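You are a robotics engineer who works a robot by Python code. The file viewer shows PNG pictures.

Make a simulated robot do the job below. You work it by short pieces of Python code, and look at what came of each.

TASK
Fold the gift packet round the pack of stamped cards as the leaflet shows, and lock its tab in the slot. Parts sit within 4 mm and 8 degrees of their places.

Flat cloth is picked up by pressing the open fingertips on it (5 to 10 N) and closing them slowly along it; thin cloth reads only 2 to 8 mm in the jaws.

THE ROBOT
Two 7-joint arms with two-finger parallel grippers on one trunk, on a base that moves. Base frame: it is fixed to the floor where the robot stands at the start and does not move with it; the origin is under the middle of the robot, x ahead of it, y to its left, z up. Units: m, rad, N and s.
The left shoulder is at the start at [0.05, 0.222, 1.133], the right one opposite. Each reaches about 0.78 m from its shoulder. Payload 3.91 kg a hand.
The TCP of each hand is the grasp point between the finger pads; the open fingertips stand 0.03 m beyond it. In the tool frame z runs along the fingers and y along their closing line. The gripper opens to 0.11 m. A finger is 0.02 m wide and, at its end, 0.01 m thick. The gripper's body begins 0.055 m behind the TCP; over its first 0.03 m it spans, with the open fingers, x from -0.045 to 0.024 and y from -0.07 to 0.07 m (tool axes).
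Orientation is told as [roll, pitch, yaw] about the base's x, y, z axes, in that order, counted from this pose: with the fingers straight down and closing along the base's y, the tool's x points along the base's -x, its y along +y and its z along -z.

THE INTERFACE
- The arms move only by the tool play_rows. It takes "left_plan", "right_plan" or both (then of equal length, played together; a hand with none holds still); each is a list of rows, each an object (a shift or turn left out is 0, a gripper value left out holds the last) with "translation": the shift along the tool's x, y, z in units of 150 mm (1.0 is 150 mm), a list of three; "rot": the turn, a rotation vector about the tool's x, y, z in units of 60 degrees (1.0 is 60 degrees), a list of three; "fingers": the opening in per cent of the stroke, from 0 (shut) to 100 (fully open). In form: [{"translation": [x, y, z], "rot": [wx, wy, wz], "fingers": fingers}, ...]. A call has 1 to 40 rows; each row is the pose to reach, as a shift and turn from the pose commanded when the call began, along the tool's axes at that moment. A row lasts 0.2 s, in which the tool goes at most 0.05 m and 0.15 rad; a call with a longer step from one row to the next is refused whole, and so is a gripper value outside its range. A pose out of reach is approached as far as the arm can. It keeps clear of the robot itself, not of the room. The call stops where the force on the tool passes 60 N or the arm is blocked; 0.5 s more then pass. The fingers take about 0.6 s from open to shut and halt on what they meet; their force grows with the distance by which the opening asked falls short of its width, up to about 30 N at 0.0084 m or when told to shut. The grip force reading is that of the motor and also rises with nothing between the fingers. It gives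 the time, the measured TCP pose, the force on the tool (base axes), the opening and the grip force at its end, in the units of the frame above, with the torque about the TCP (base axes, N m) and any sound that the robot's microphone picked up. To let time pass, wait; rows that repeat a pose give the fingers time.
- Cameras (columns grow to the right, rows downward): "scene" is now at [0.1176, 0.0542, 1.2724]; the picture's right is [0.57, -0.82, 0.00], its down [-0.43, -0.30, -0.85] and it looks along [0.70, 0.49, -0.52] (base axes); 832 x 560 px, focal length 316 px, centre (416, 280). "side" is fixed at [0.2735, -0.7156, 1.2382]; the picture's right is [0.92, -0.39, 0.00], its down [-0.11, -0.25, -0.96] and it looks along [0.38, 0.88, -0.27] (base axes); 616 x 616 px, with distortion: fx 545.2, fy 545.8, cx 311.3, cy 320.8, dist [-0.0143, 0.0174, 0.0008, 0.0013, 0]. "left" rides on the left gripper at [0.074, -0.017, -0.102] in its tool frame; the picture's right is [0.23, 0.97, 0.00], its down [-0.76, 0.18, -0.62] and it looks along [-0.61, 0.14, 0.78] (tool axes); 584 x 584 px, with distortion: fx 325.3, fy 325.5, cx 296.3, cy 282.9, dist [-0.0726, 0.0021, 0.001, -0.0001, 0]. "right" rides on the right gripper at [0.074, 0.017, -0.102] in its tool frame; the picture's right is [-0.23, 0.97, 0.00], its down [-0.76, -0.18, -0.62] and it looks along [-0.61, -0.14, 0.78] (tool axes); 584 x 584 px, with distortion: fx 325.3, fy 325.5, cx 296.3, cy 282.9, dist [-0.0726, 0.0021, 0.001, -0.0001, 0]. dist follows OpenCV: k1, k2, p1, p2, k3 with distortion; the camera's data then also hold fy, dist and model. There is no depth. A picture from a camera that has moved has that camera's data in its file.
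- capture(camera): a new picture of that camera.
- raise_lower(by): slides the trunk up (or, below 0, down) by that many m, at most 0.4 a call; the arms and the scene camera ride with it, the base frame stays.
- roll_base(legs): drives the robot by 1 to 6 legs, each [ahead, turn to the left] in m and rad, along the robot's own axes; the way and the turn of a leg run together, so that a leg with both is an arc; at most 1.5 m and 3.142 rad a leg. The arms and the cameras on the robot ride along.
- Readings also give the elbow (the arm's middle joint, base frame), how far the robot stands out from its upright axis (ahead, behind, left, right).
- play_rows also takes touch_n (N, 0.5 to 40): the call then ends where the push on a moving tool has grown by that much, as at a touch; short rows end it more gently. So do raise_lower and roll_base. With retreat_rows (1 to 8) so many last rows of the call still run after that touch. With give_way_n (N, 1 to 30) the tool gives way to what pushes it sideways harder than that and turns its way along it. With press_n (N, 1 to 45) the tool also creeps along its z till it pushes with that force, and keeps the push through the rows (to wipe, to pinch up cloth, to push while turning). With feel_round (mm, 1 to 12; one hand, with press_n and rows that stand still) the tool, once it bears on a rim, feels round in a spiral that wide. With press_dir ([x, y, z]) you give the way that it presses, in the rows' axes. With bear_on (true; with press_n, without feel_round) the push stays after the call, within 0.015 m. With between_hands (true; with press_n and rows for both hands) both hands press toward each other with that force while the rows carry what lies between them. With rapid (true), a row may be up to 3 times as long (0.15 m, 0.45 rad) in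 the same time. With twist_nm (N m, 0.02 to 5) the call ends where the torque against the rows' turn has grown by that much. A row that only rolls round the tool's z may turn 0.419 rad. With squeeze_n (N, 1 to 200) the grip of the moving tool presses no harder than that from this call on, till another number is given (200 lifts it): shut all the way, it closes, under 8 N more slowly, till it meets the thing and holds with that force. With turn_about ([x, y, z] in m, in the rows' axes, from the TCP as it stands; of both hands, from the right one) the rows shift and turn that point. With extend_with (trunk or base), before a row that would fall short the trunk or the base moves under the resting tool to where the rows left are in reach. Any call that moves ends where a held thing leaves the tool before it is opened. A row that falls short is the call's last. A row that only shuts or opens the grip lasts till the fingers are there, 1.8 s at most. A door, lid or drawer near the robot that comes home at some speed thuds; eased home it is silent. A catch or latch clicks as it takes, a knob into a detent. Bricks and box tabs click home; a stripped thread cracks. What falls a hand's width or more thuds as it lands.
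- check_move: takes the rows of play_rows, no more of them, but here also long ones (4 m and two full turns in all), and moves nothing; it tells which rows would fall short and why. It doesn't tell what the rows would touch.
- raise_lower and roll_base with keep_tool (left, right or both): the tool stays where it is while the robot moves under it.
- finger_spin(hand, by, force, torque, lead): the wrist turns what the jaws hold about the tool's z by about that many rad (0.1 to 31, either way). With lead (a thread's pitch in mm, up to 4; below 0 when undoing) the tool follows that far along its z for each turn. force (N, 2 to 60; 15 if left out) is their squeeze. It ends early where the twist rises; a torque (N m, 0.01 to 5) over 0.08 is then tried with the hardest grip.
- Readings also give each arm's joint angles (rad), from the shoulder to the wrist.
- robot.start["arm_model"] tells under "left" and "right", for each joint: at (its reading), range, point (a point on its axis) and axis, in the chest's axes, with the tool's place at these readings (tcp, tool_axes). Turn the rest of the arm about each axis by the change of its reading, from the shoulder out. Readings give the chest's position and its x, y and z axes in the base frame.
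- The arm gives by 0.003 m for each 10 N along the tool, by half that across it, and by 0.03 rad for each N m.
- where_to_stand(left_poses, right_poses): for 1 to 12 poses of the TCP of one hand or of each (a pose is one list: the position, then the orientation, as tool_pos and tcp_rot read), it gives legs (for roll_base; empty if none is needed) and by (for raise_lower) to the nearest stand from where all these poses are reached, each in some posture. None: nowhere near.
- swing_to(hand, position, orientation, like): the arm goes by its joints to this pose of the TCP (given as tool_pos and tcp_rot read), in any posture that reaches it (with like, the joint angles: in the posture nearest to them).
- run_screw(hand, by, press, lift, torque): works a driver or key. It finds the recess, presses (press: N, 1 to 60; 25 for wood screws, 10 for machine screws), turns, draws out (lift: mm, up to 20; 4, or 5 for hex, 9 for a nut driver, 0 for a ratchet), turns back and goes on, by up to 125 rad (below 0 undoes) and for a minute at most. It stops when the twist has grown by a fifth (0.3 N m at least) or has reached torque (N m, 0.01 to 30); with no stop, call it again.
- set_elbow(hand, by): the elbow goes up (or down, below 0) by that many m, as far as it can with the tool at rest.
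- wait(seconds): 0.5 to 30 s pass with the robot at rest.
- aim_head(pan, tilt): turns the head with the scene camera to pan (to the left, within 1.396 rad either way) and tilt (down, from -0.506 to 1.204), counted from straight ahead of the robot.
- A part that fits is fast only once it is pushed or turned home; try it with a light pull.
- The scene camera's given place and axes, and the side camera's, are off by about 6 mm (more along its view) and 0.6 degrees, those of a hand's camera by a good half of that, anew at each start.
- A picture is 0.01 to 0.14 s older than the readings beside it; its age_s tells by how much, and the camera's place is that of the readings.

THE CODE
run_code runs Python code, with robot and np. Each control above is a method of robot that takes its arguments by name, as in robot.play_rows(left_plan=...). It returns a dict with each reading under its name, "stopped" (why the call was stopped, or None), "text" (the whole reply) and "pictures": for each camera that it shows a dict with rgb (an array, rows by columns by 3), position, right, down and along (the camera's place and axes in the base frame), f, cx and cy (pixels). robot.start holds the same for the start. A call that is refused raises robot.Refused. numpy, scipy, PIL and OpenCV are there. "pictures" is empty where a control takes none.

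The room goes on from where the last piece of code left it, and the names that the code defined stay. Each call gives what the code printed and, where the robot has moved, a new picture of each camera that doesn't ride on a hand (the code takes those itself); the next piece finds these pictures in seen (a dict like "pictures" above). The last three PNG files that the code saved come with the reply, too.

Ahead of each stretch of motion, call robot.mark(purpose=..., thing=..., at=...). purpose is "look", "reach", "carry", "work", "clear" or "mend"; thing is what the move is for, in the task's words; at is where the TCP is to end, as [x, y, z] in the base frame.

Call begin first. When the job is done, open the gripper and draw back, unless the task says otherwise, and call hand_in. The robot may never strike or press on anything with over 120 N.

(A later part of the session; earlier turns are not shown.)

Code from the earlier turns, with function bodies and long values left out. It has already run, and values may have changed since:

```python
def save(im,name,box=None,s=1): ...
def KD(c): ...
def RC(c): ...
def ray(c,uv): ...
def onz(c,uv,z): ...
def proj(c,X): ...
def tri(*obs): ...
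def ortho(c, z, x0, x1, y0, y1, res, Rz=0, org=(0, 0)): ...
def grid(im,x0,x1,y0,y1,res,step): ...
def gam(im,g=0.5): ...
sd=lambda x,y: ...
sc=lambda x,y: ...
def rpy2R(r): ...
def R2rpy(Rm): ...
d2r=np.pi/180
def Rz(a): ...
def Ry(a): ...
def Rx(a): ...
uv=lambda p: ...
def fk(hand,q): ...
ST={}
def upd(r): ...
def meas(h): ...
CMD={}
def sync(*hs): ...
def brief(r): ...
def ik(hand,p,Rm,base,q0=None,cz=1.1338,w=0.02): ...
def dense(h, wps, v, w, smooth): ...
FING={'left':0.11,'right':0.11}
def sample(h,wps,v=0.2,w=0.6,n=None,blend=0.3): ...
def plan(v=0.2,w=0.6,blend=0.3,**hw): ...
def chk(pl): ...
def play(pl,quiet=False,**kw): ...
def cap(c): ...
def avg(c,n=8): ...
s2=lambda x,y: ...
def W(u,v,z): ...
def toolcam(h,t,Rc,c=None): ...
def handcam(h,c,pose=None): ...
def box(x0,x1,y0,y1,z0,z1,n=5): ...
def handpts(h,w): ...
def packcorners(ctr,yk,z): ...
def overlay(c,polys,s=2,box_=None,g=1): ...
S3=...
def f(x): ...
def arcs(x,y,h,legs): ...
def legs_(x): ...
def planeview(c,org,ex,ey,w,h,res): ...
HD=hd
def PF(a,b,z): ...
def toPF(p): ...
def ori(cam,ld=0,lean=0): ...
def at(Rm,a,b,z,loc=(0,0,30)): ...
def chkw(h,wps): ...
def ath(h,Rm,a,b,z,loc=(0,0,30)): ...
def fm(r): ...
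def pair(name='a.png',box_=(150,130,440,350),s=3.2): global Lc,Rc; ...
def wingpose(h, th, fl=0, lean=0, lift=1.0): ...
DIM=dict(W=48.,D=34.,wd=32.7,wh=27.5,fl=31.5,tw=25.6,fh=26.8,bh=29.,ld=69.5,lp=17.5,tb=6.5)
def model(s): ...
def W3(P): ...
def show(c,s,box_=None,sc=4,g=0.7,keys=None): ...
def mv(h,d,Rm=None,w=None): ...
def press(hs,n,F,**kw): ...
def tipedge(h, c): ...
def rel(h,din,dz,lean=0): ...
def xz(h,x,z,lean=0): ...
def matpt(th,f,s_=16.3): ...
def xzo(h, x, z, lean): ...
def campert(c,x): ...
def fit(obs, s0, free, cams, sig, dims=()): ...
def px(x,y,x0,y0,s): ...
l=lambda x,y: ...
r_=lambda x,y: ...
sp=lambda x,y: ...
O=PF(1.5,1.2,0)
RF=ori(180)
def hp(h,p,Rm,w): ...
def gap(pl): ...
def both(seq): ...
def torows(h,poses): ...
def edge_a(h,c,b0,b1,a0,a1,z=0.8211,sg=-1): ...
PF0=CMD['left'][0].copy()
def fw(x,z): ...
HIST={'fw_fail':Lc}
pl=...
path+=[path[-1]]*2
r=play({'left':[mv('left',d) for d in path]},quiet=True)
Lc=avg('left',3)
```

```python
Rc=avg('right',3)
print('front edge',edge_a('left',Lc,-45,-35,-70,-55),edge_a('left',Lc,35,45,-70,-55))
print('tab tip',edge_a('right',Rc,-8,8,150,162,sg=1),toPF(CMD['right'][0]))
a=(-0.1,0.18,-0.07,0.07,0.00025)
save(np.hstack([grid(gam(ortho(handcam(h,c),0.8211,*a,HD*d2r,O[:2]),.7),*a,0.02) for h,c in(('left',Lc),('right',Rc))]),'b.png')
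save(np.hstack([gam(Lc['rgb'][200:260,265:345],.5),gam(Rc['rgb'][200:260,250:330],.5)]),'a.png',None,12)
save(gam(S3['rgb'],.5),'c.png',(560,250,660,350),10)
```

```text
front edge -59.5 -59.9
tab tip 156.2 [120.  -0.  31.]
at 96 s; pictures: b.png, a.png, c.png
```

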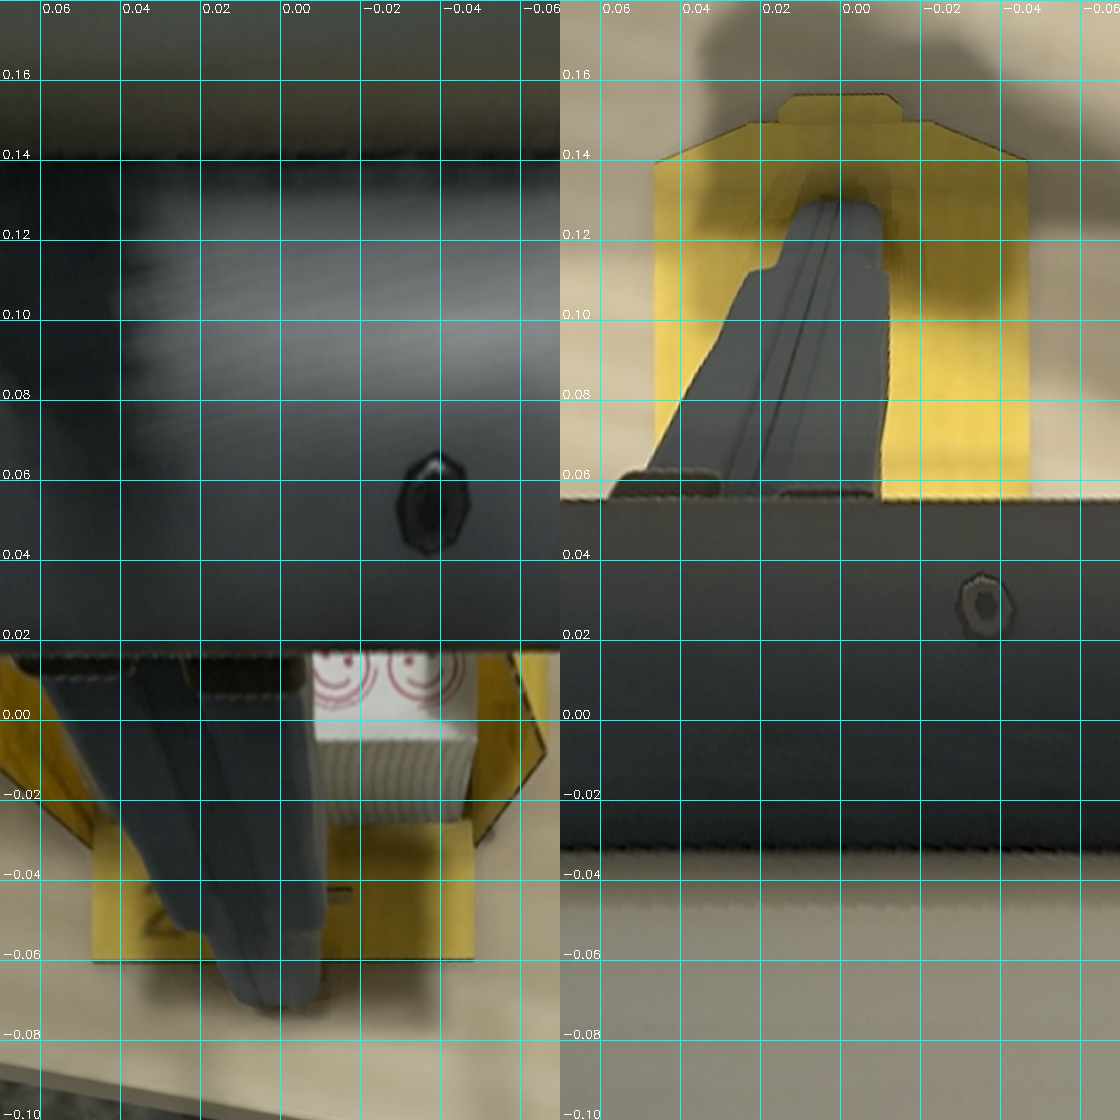

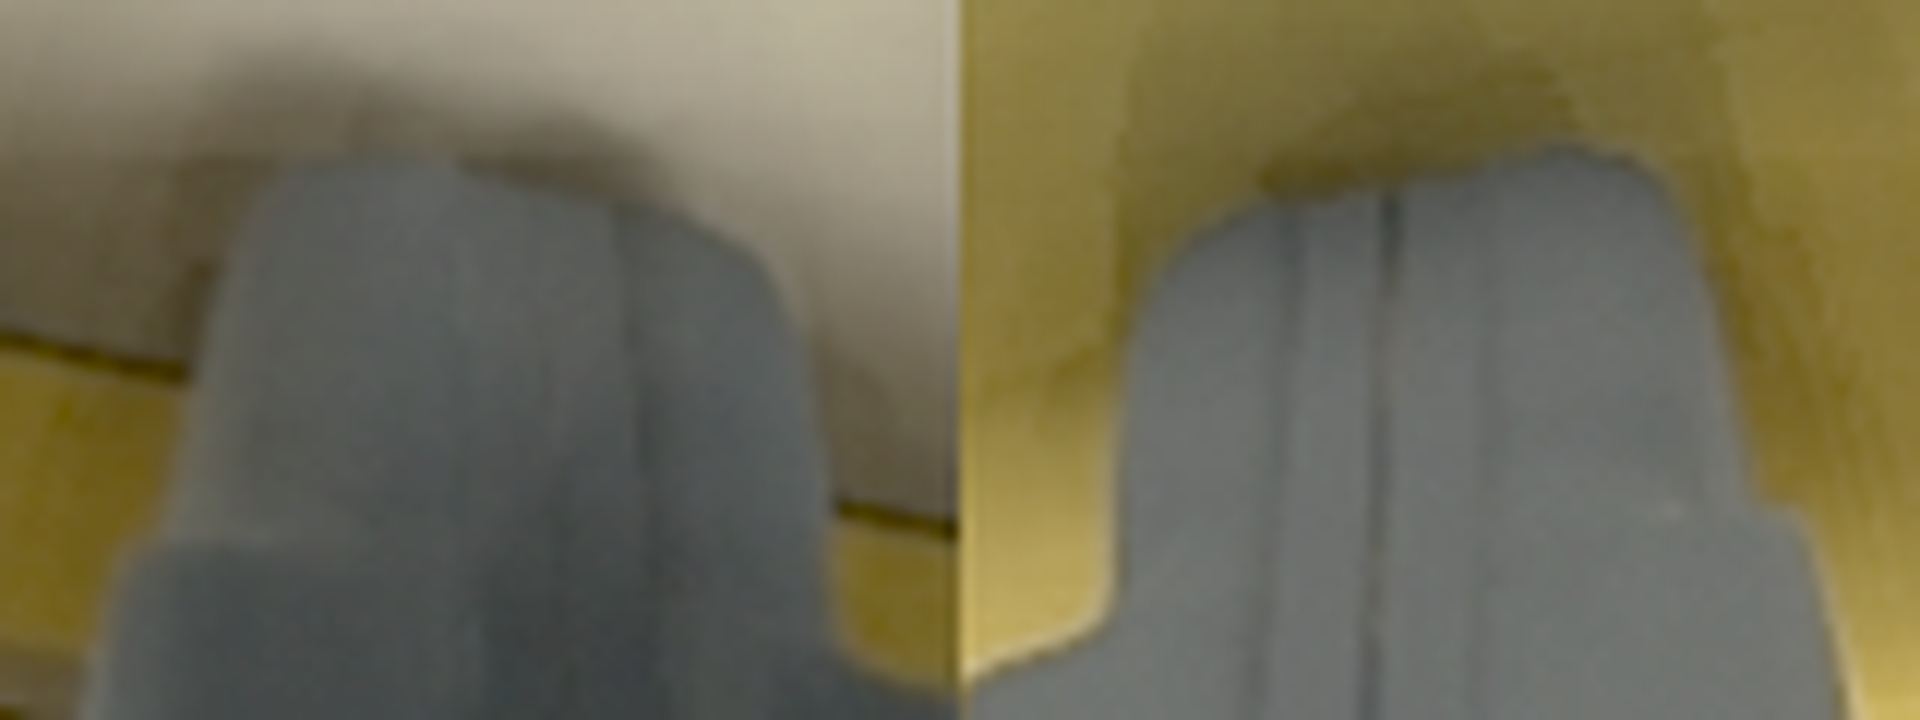

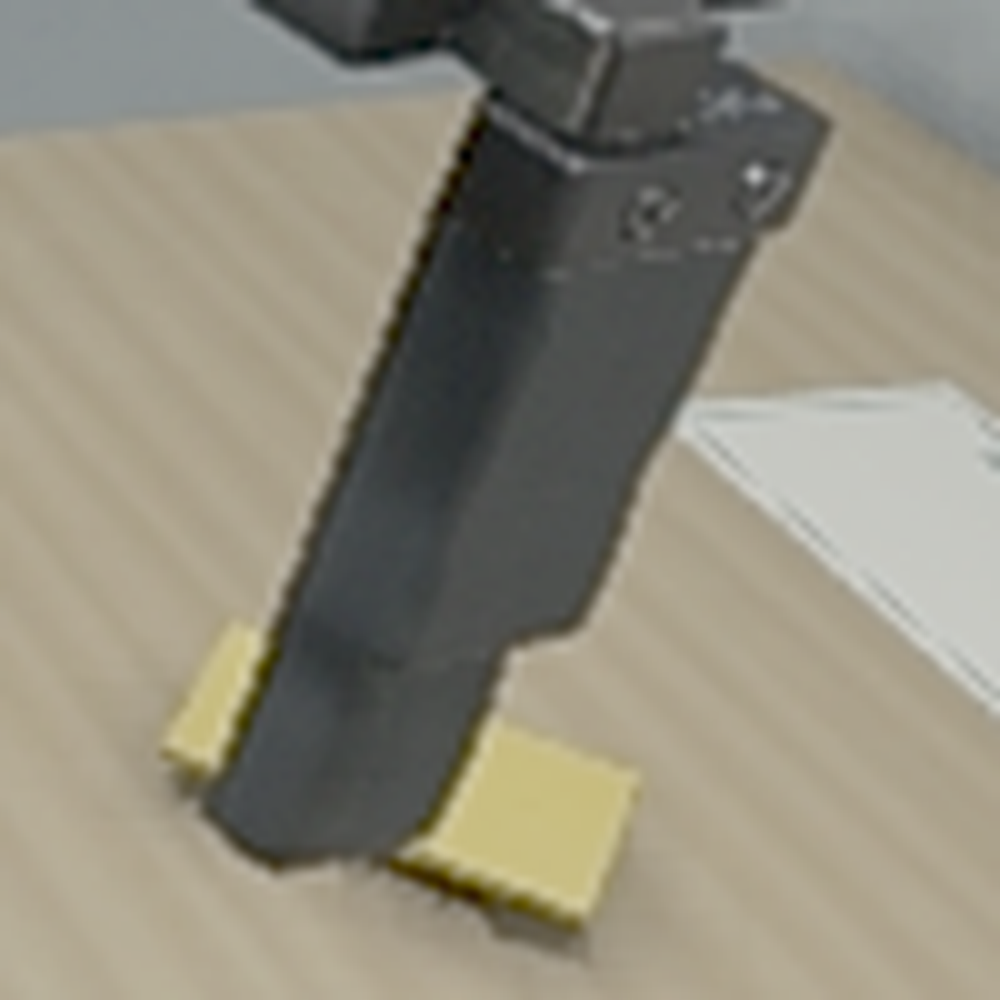

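```python
Rl=ori(180,180,25)
chkw('left',[(at(RF,-80,10,10),RF),(at(Rl,-66,10,-7,(-9.8,0,30)),Rl),(at(Rl,-56,10,-6,(-9.8,0,30)),Rl)])
b0=np.array(ST['robot x, y, heading']);m0={h:meas(h)[0] for h in CMD}
robot.mark(purpose='mend',thing='gift packet, to the table edge',at=[float(x) for x in CMD['right'][0]+Rz(HD)@[-0.047,0,0]])
r=upd(robot.roll_base(legs=[[-0.047,0.0]]));print(r['stopped']);fm(r)
b1=np.array(ST['robot x, y, heading']);print(b0,b1,Rz(-HD)@np.r_[b1[:2]-b0[:2],0]*1000,{h:(Rz(-HD)@(meas(h)[0]-m0[h])*1000).round(1) for h in CMD})
dR=Rz((b1[2]-b0[2])/d2r)
for h in CMD: CMD[h]=(dR@(CMD[h][0]-np.r_[b0[:2],0])+np.r_[b1[:2],0],dR@CMD[h][1])
pair(box_=(100,100,490,350),s=2.4)
a=(-0.15,0.13,-0.07,0.07,0.00025)
save(np.hstack([grid(gam(ortho(handcam(h,c),0.8211,*a,HD*d2r,O[:2]),.7),*a,0.02) for h,c in(('left',Lc),('right',Rc))]),'b.png')
print({h:toPF(CMD[h][0]).round(1) for h in CMD})
```

```text
left every row is in reach
None
left tip [-111.     0.1    9.6] F [ 0.43 -0.26  0.2 ] M [-0.012  0.019 -0.01 ] w 0.0 g 7.0 q7 -1.405
right tip [72.4 -0.7  0.7] F [-5.11 -1.7  11.8 ] M [-0.07   0.136 -0.01 ] w 0.0 g 0.1 q7 1.052
t 97.2 []
[-0.0261  0.548   0.546 ] [-0.0636  0.5223  0.549 ] [-45.3841  -2.6498   0.    ] {'left': array([-46.3,   0.5,   3.1]), 'right': array([-49.3,  -0.3,  -0.4])}
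{'left': array([-110.5,   -2.2,   38.5]), 'right': array([74.6, -1.1, 31. ])}
at 97 s; pictures: scene, side, a.png, b.png
```

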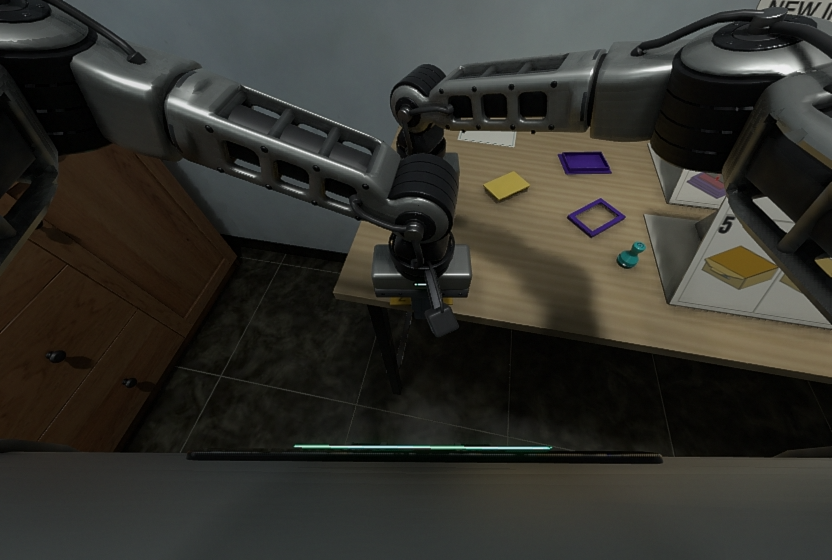

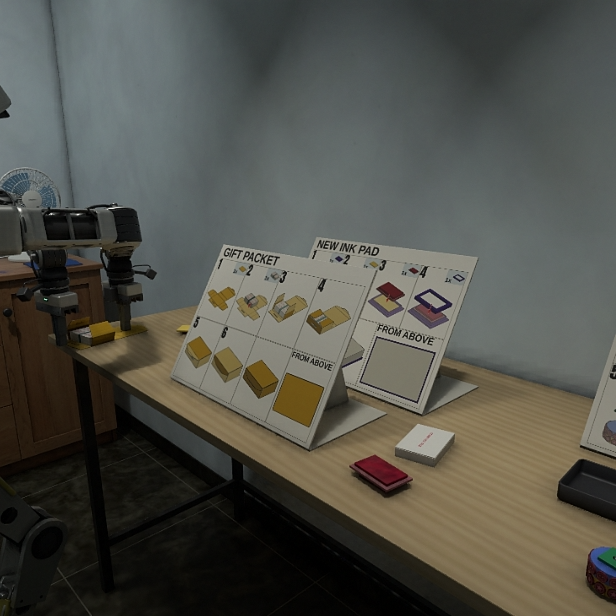

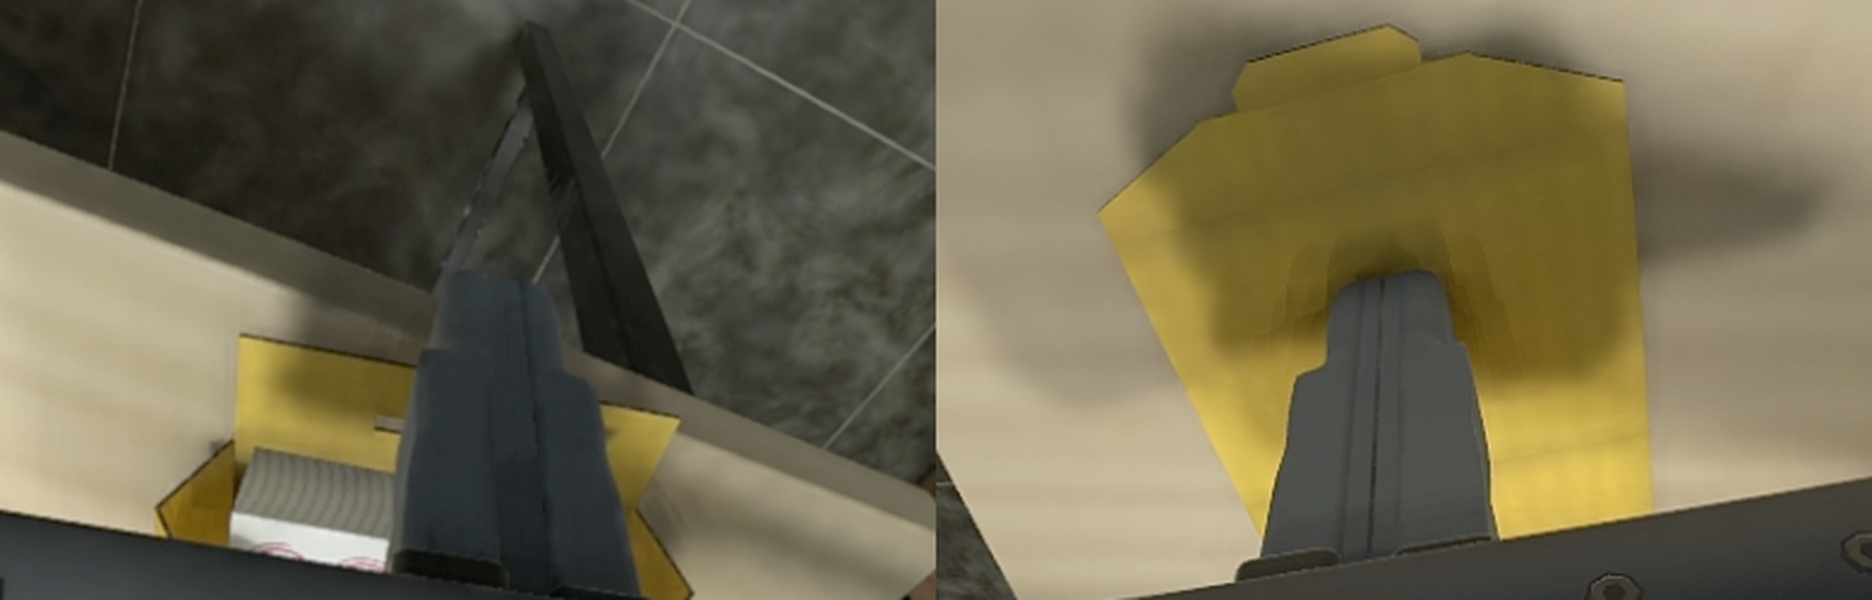

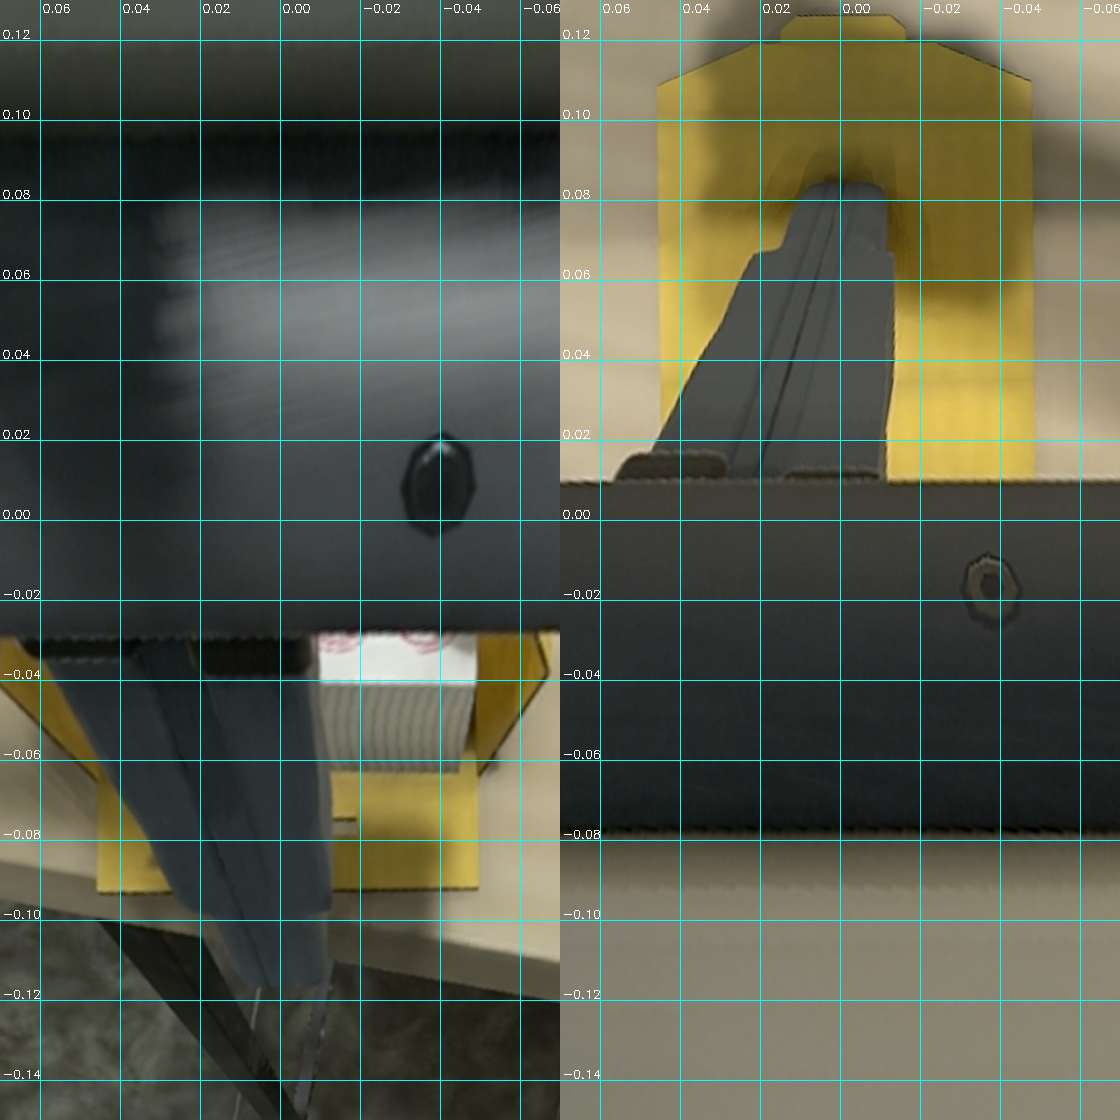

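```python
pre=CMD['right']
rows=[mv('right',(-d,0,0)) for d in(1.5,4,7,10,13,16,18.5,20,20)]
lrows=[mv('left',(-d*0.9,0,0)) for d in(1.5,4,7,10,13,16,18.5,20,20)]
r=play({'right':rows},quiet=True,press_n=10,bear_on=True);fm(r)
CMD['right']=(rows[-1][0],rows[-1][1])
pair(box_=(100,100,490,350),s=2.4)
a=(-0.15,0.13,-0.07,0.07,0.00025)
save(np.hstack([grid(gam(ortho(handcam(h,c),0.8211,*a,HD*d2r,O[:2]),.7),*a,0.02) for h,c in(('left',Lc),('right',Rc))]),'b.png')
print({h:toPF(CMD[h][0]).round(1) for h in CMD})
```

```text
left tip [-110.5    0.2    9.1] F [-0.03  0.14  0.4 ] M [ 0.01   0.017 -0.02 ] w 0.0 g 6.9 q7 -1.405
right tip [56.5  1.   1.5] F [ 3.55  0.66 10.  ] M [ 0.056 -0.081  0.02 ] w 0.0 g 0.0 q7 1.134
t 99.3 []
{'left': array([-110.5,   -2.2,   38.5]), 'right': array([54.6, -1.1, 31. ])}
at 99 s; pictures: scene, side, a.png, b.png
```

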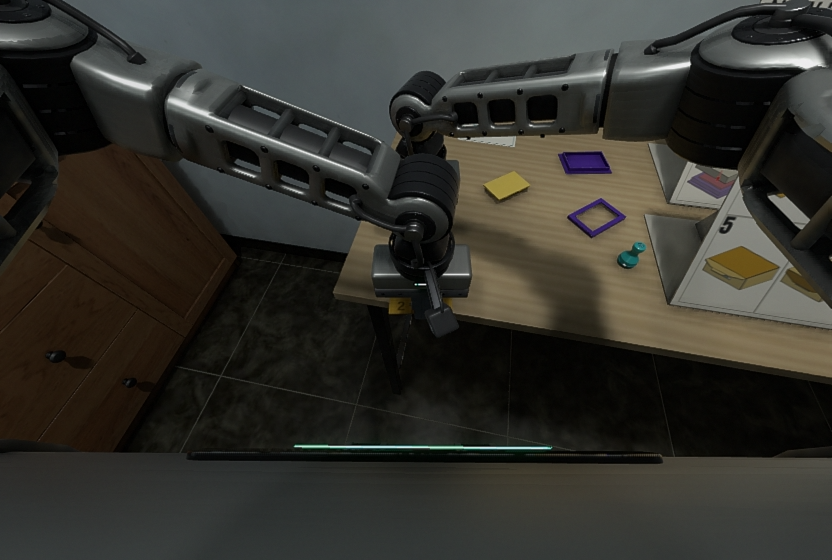

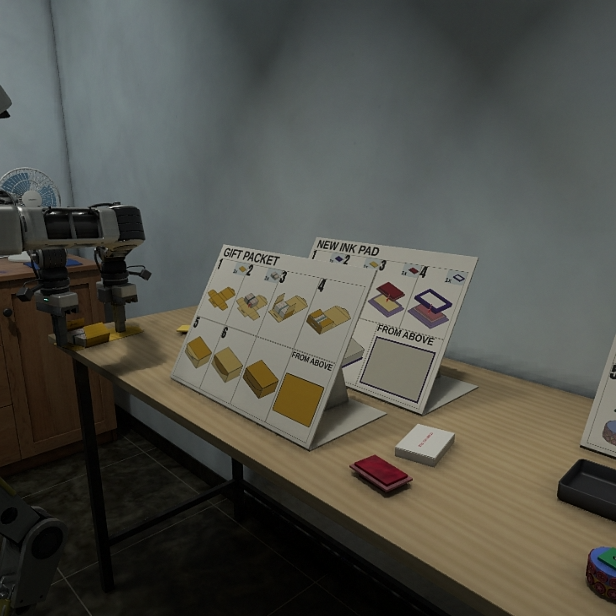

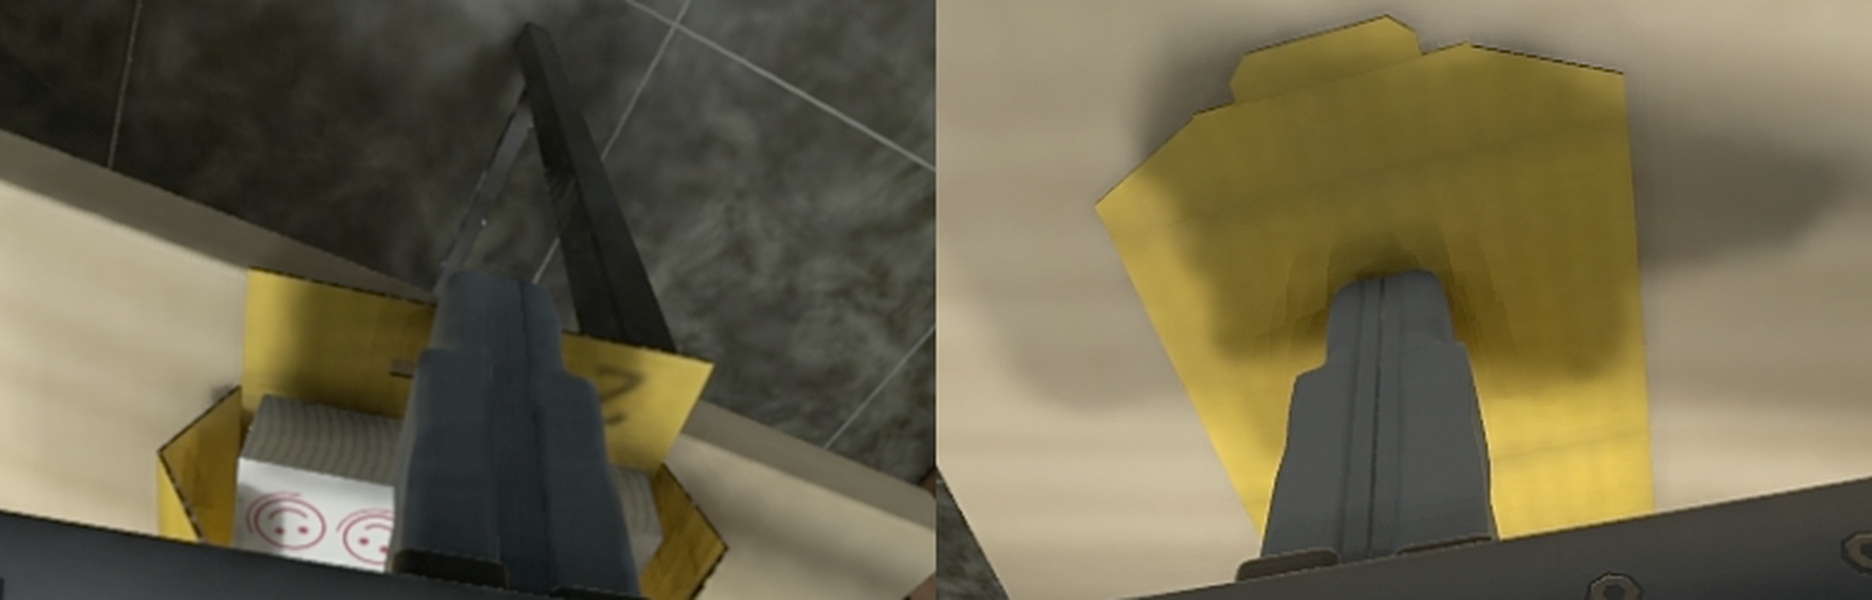

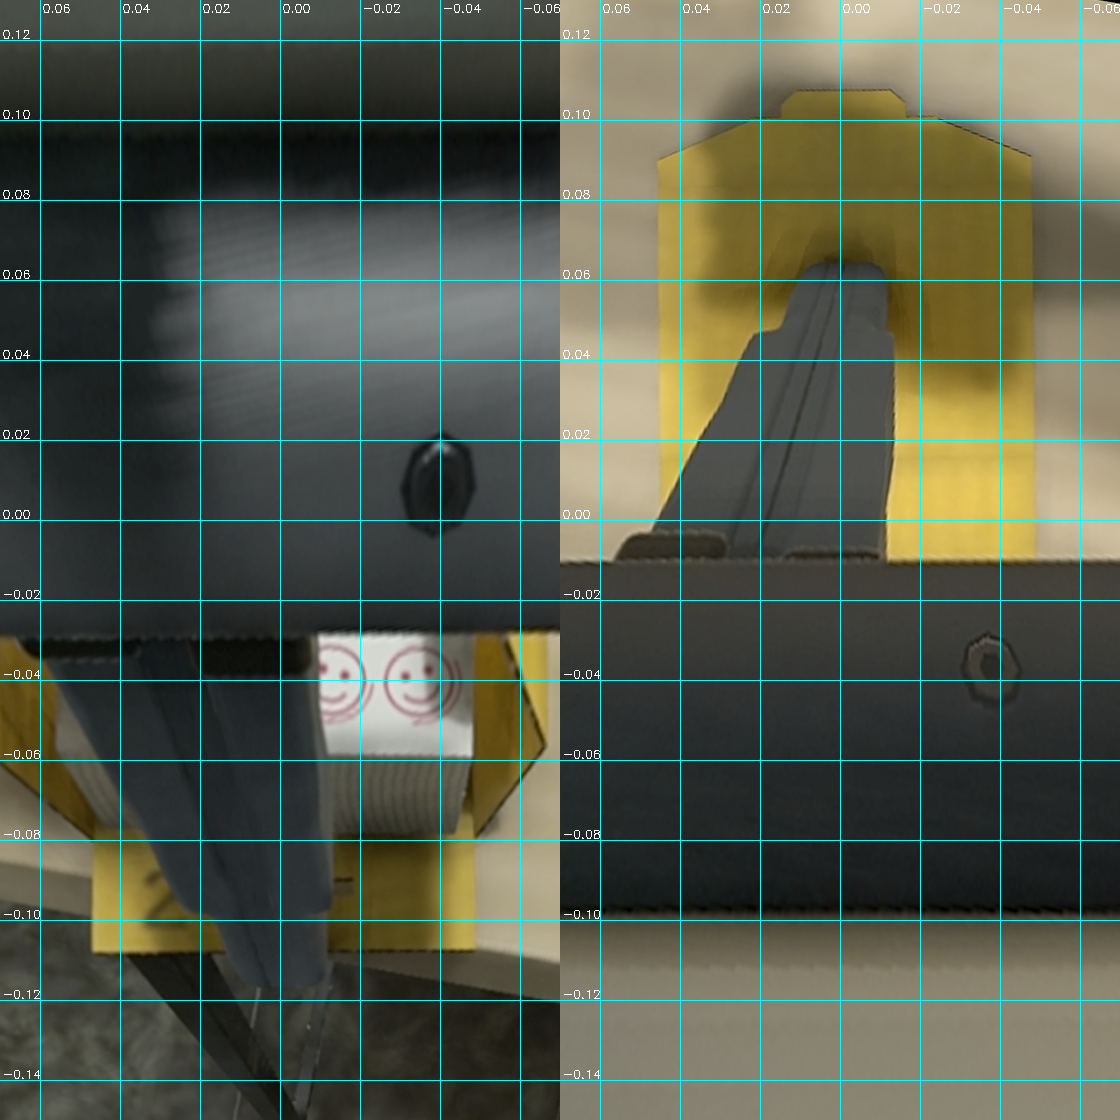

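```python
LE=(-9.8,0,30)
def Fp(a,z,lean,b=8,w=None): 
    Rm=ori(180,180,lean);return (at(Rm,a,b,z,LE),Rm,w)
AH=-81.0
def arcp(t): return (AH-26.5*np.cos(t*d2r)+4.7,26.5*np.sin(t*d2r)-10.2)
wp=[Fp(-113,8,10,2),Fp(-115,-5,21,6),Fp(-109,-11.5,25),Fp(-103.5,-11.8,25)+(0.02,)]
pl=plan(left=wp,v=0.05,w=0.5,blend=0.2)
arc=[Fp(*arcp(t),25) for t in(3,9,16,23,30,37,44,50)]+[Fp(-90,13.5,25),Fp(-86.5,17,25),Fp(-83.5,19,25),Fp(-81,19.5,25)]
pl['left']+=[(p,Rm,0.0) for p,Rm,_ in arc];pl['left']+=[pl['left'][-1]]*2
r=chk(pl);print(gap(pl))
robot.mark(purpose='work',thing='front wall of the gift packet',at=[float(x) for x in pl['left'][-1][0]])
if 'every row' in r['text']:
    r=play(pl,quiet=True);fm(r)
    Lc=avg('left',3);save(gam(Lc['rgb'],.7),'a.png',(110,130,490,370),4)
```

```text
n 22 every row is in reach
[ 77.  94. 106. 115. 122. 122. 119. 117. 116. 116. 115. 114. 113. 111. 109. 107. 104. 100.  97.  95.  95.  95.]
left tip [-91.8  10.6  16.1] F [-3.05 -0.01  0.1 ] M [0.017 0.048 0.   ] w 0.0 g 6.5 q7 -0.977
right tip [56.2  0.9  1.4] F [ 4.97  0.72 10.79] M [ 0.043 -0.084 -0.02 ] w 0.0 g 0.0 q7 1.136
t 103.7 []
at 104 s; pictures: scene, side, a.png
```

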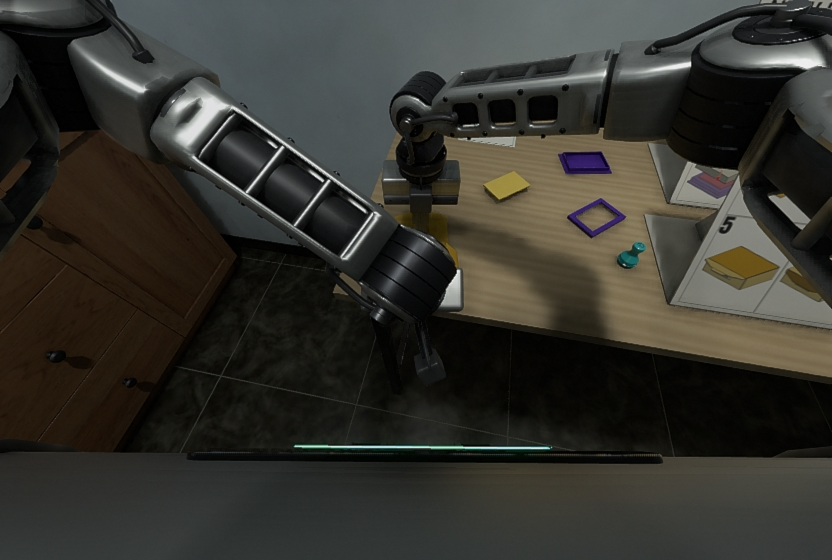

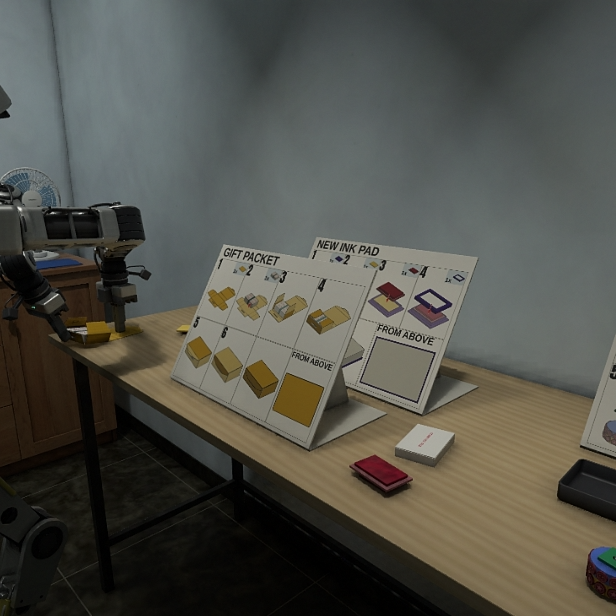

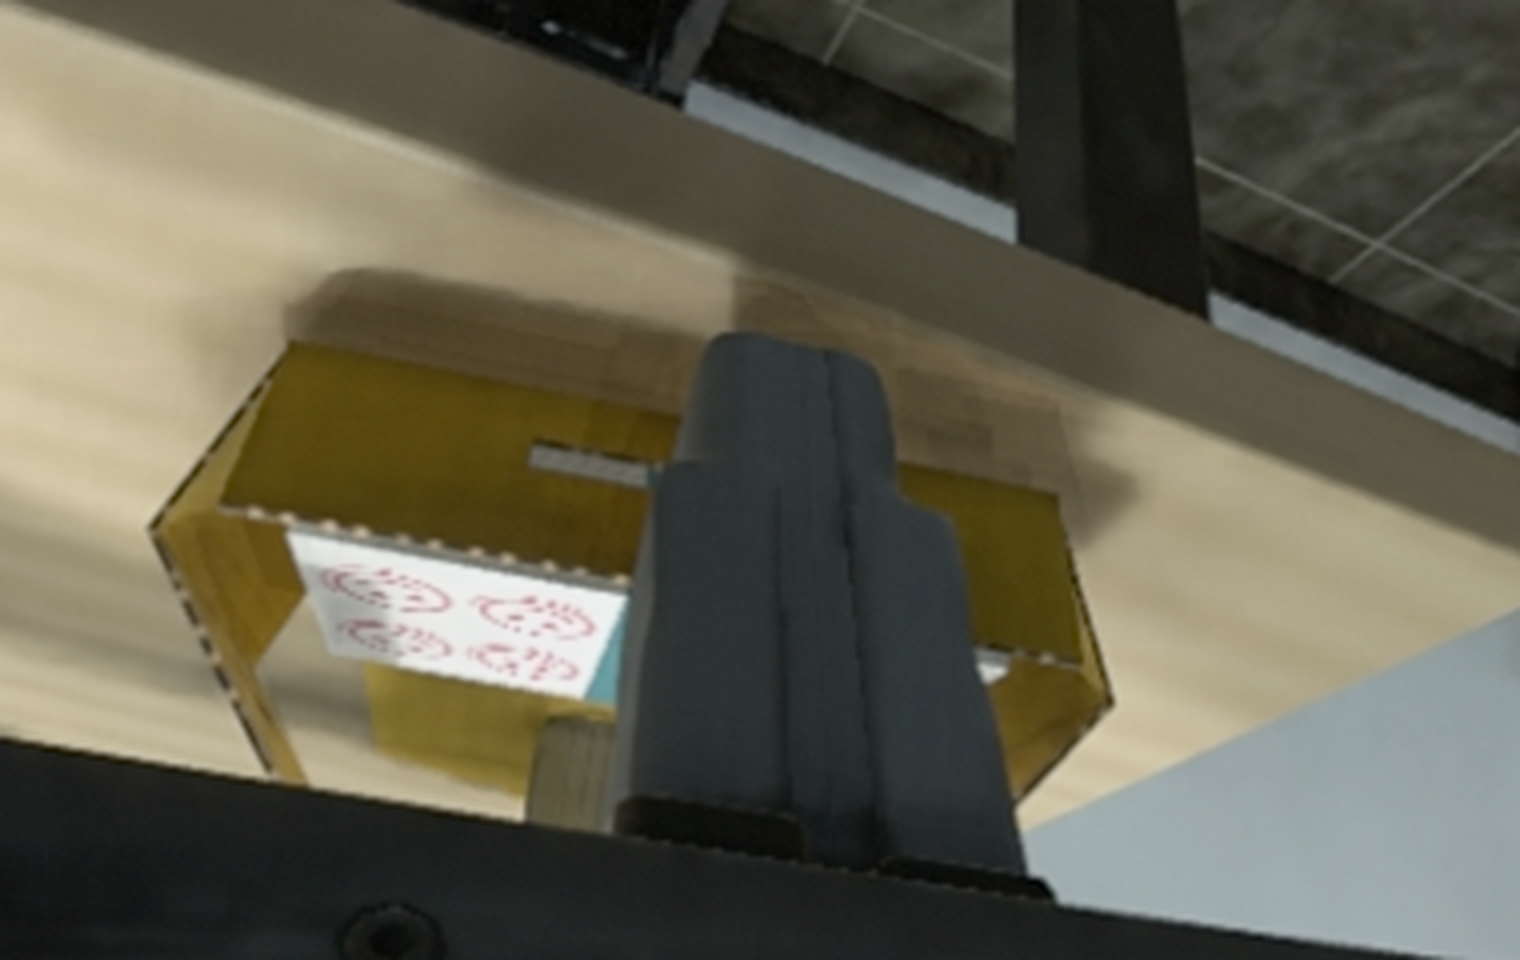

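```python
O=PF(-47.3,0,0)   # packet frame follows the blank
l=lambda x,y:px(x,y,110,130,4)
obs=[('L','front',0,l(291,342)),('L','front',3,l(1060,495)),('L','front',1,l(219,507)),('L','front',2,l(1083,665)),('L','wR',1,l(152,527)),('L','wL',1,l(1112,704)),('L','pack',0,l(287,531)),('L','pack',1,l(333,654)),('L','wR',2,l(254,668))]
s2,cs=fit(obs,dict(wL=69,wR=68,fL=60,fR=60,front=80),['a','b','rot','wL','wR','front','pa','pb'],dict(L=handcam('left',Lc)),dict(L=(1.5,5)))
save(show(cs['L'],s2,(110,130,490,370),4),'a.png')
print({h:toPF(CMD[h][0]).round(1) for h in CMD})
```

```text
{'wL': np.float64(70.9), 'wR': np.float64(67.2), 'fL': 60, 'fR': 60, 'front': np.float64(74.9), 'a': np.float64(9.8), 'b': np.float64(-0.7), 'rot': np.float64(0.9), 'pa': np.float64(-3.9), 'pb': np.float64(0.2)} {} rms px 2.22 {'L': array([  0. ,  -0. , -18.5,  29.3, -68.9,  -0. ])}
{'left': array([-55.3,   8. ,  42.5]), 'right': array([101.9,  -1.1,  31. ])}
at 104 s; pictures: a.png
```

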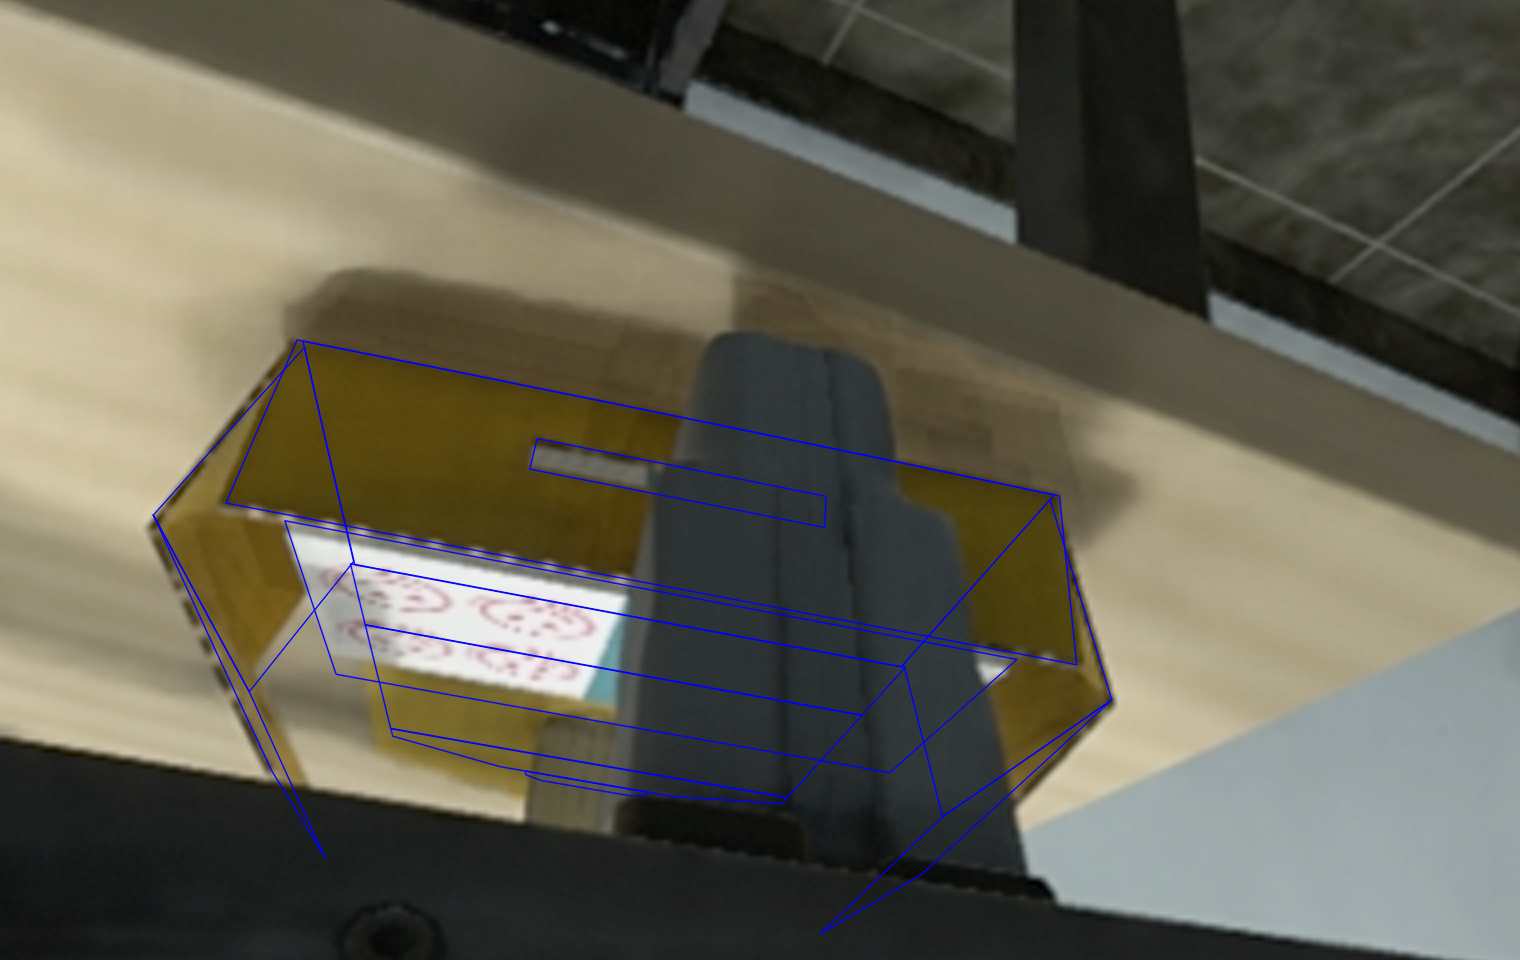

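```python
_model=model
def model(s):
    s0=dict(s);pt=s.get('pitch',0);s0.update(a=0,b=0,rot=0);s0['back']=s.get('back',0)+pt*(1 if s.get('backflat',1) else 0)
    P=_model(s0);piv=np.array([DIM['D'],0,0.6]);Rp_=Ry(pt);Rm=Rz(s.get('rot',0));T=np.array([s.get('a',0),s.get('b',0),0])
    return {k:((v-piv)@Rp_.T+piv)@Rm.T+T for k,v in P.items()}
print(model(dict(pitch=10))['base'][0],model(dict(pitch=10))['tab'][0])
s2,cs=fit(obs,dict(wL=69,wR=68,fL=60,fR=60,front=70,pitch=10),['a','b','rot','wL','wR','front','pa','pb','pitch'],dict(L=handcam('left',Lc)),dict(L=(1.5,5)))
save(show(cs['L'],s2,(110,130,490,370),4),'a.png')
Dd=avg('side',4);save(gam(Dd['rgb'],.6),'b.png',(40,290,160,360),10)
```

```text
[-32.676  -47.3     12.3039] [148.7 -15.5   0.6]
{'wL': np.float64(69.5), 'wR': np.float64(68.0), 'fL': 60, 'fR': 60, 'front': np.float64(69.7), 'pitch': np.float64(8.9), 'a': np.float64(1.3), 'b': np.float64(-0.2), 'rot': np.float64(0.1), 'pa': np.float64(-3.3), 'pb': np.float64(0.3)} {} rms px 0.37 {'L': array([ 0. , -0. ,  0.5,  1.7, -0.2, -0. ])}
at 104 s; pictures: a.png, b.png
```

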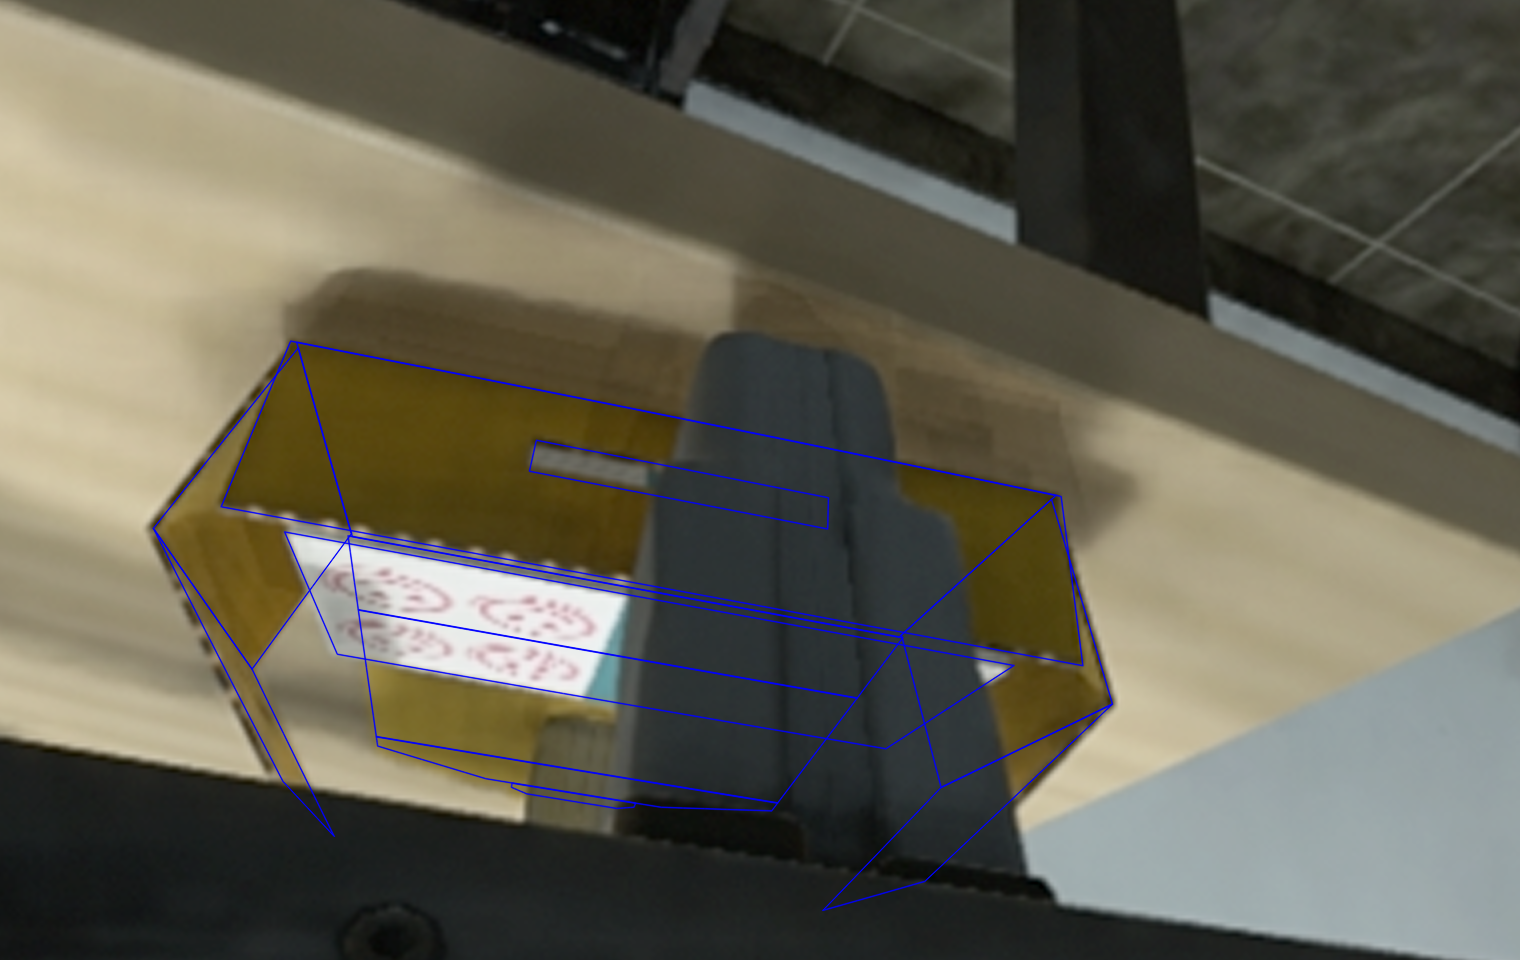

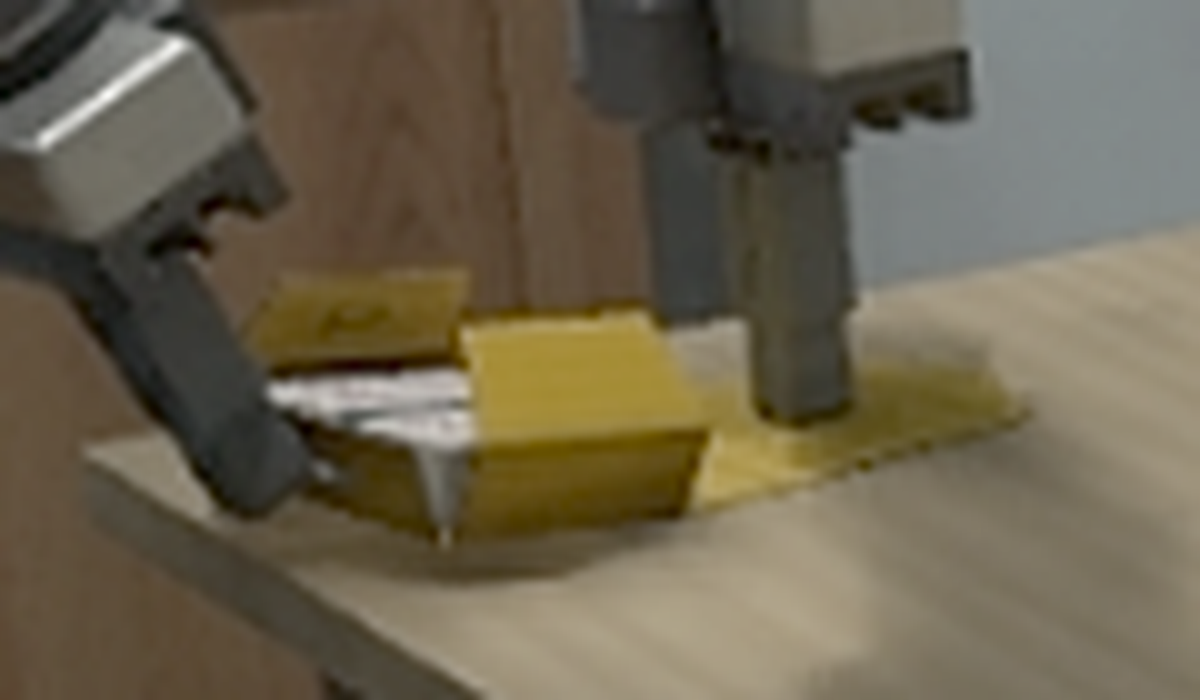

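```python
wp=[Fp(-38,16,25,6),Fp(-46.5,14.3,25,2),Fp(-47,15,25,0)]
pl=plan(left=wp,v=0.025,blend=0.1)
pl['left']+=[(*Fp(a_,z_,25,0)[:2],0.0) for a_,z_ in((-47,15.5),(-45,16),(-41.5,16.5),(-38,16.8),(-35,16.8),(-32.5,16.8),(-31,16.8),(-31,16.8),(-31,16.8),(-31,16.8))]
r=play(pl,quiet=True);fm(r)
Lc=avg('left',3);save(gam(Lc['rgb'],.7),'a.png',(110,130,490,370),4)
Dd=avg('side',4);save(gam(Dd['rgb'],.6),'b.png',(40,290,160,360),10)
```

```text
left tip [-42.3   0.7  13.1] F [-3.15  0.1   0.6 ] M [0.01  0.017 0.01 ] w 0.0 g 6.6 q7 -0.984
right tip [103.5   0.9   1.4] F [ 5.02  0.71 10.62] M [ 0.051 -0.089  0.02 ] w 0.0 g 0.0 q7 1.138
t 106.8 []
at 107 s; pictures: scene, side, a.png, b.png
```

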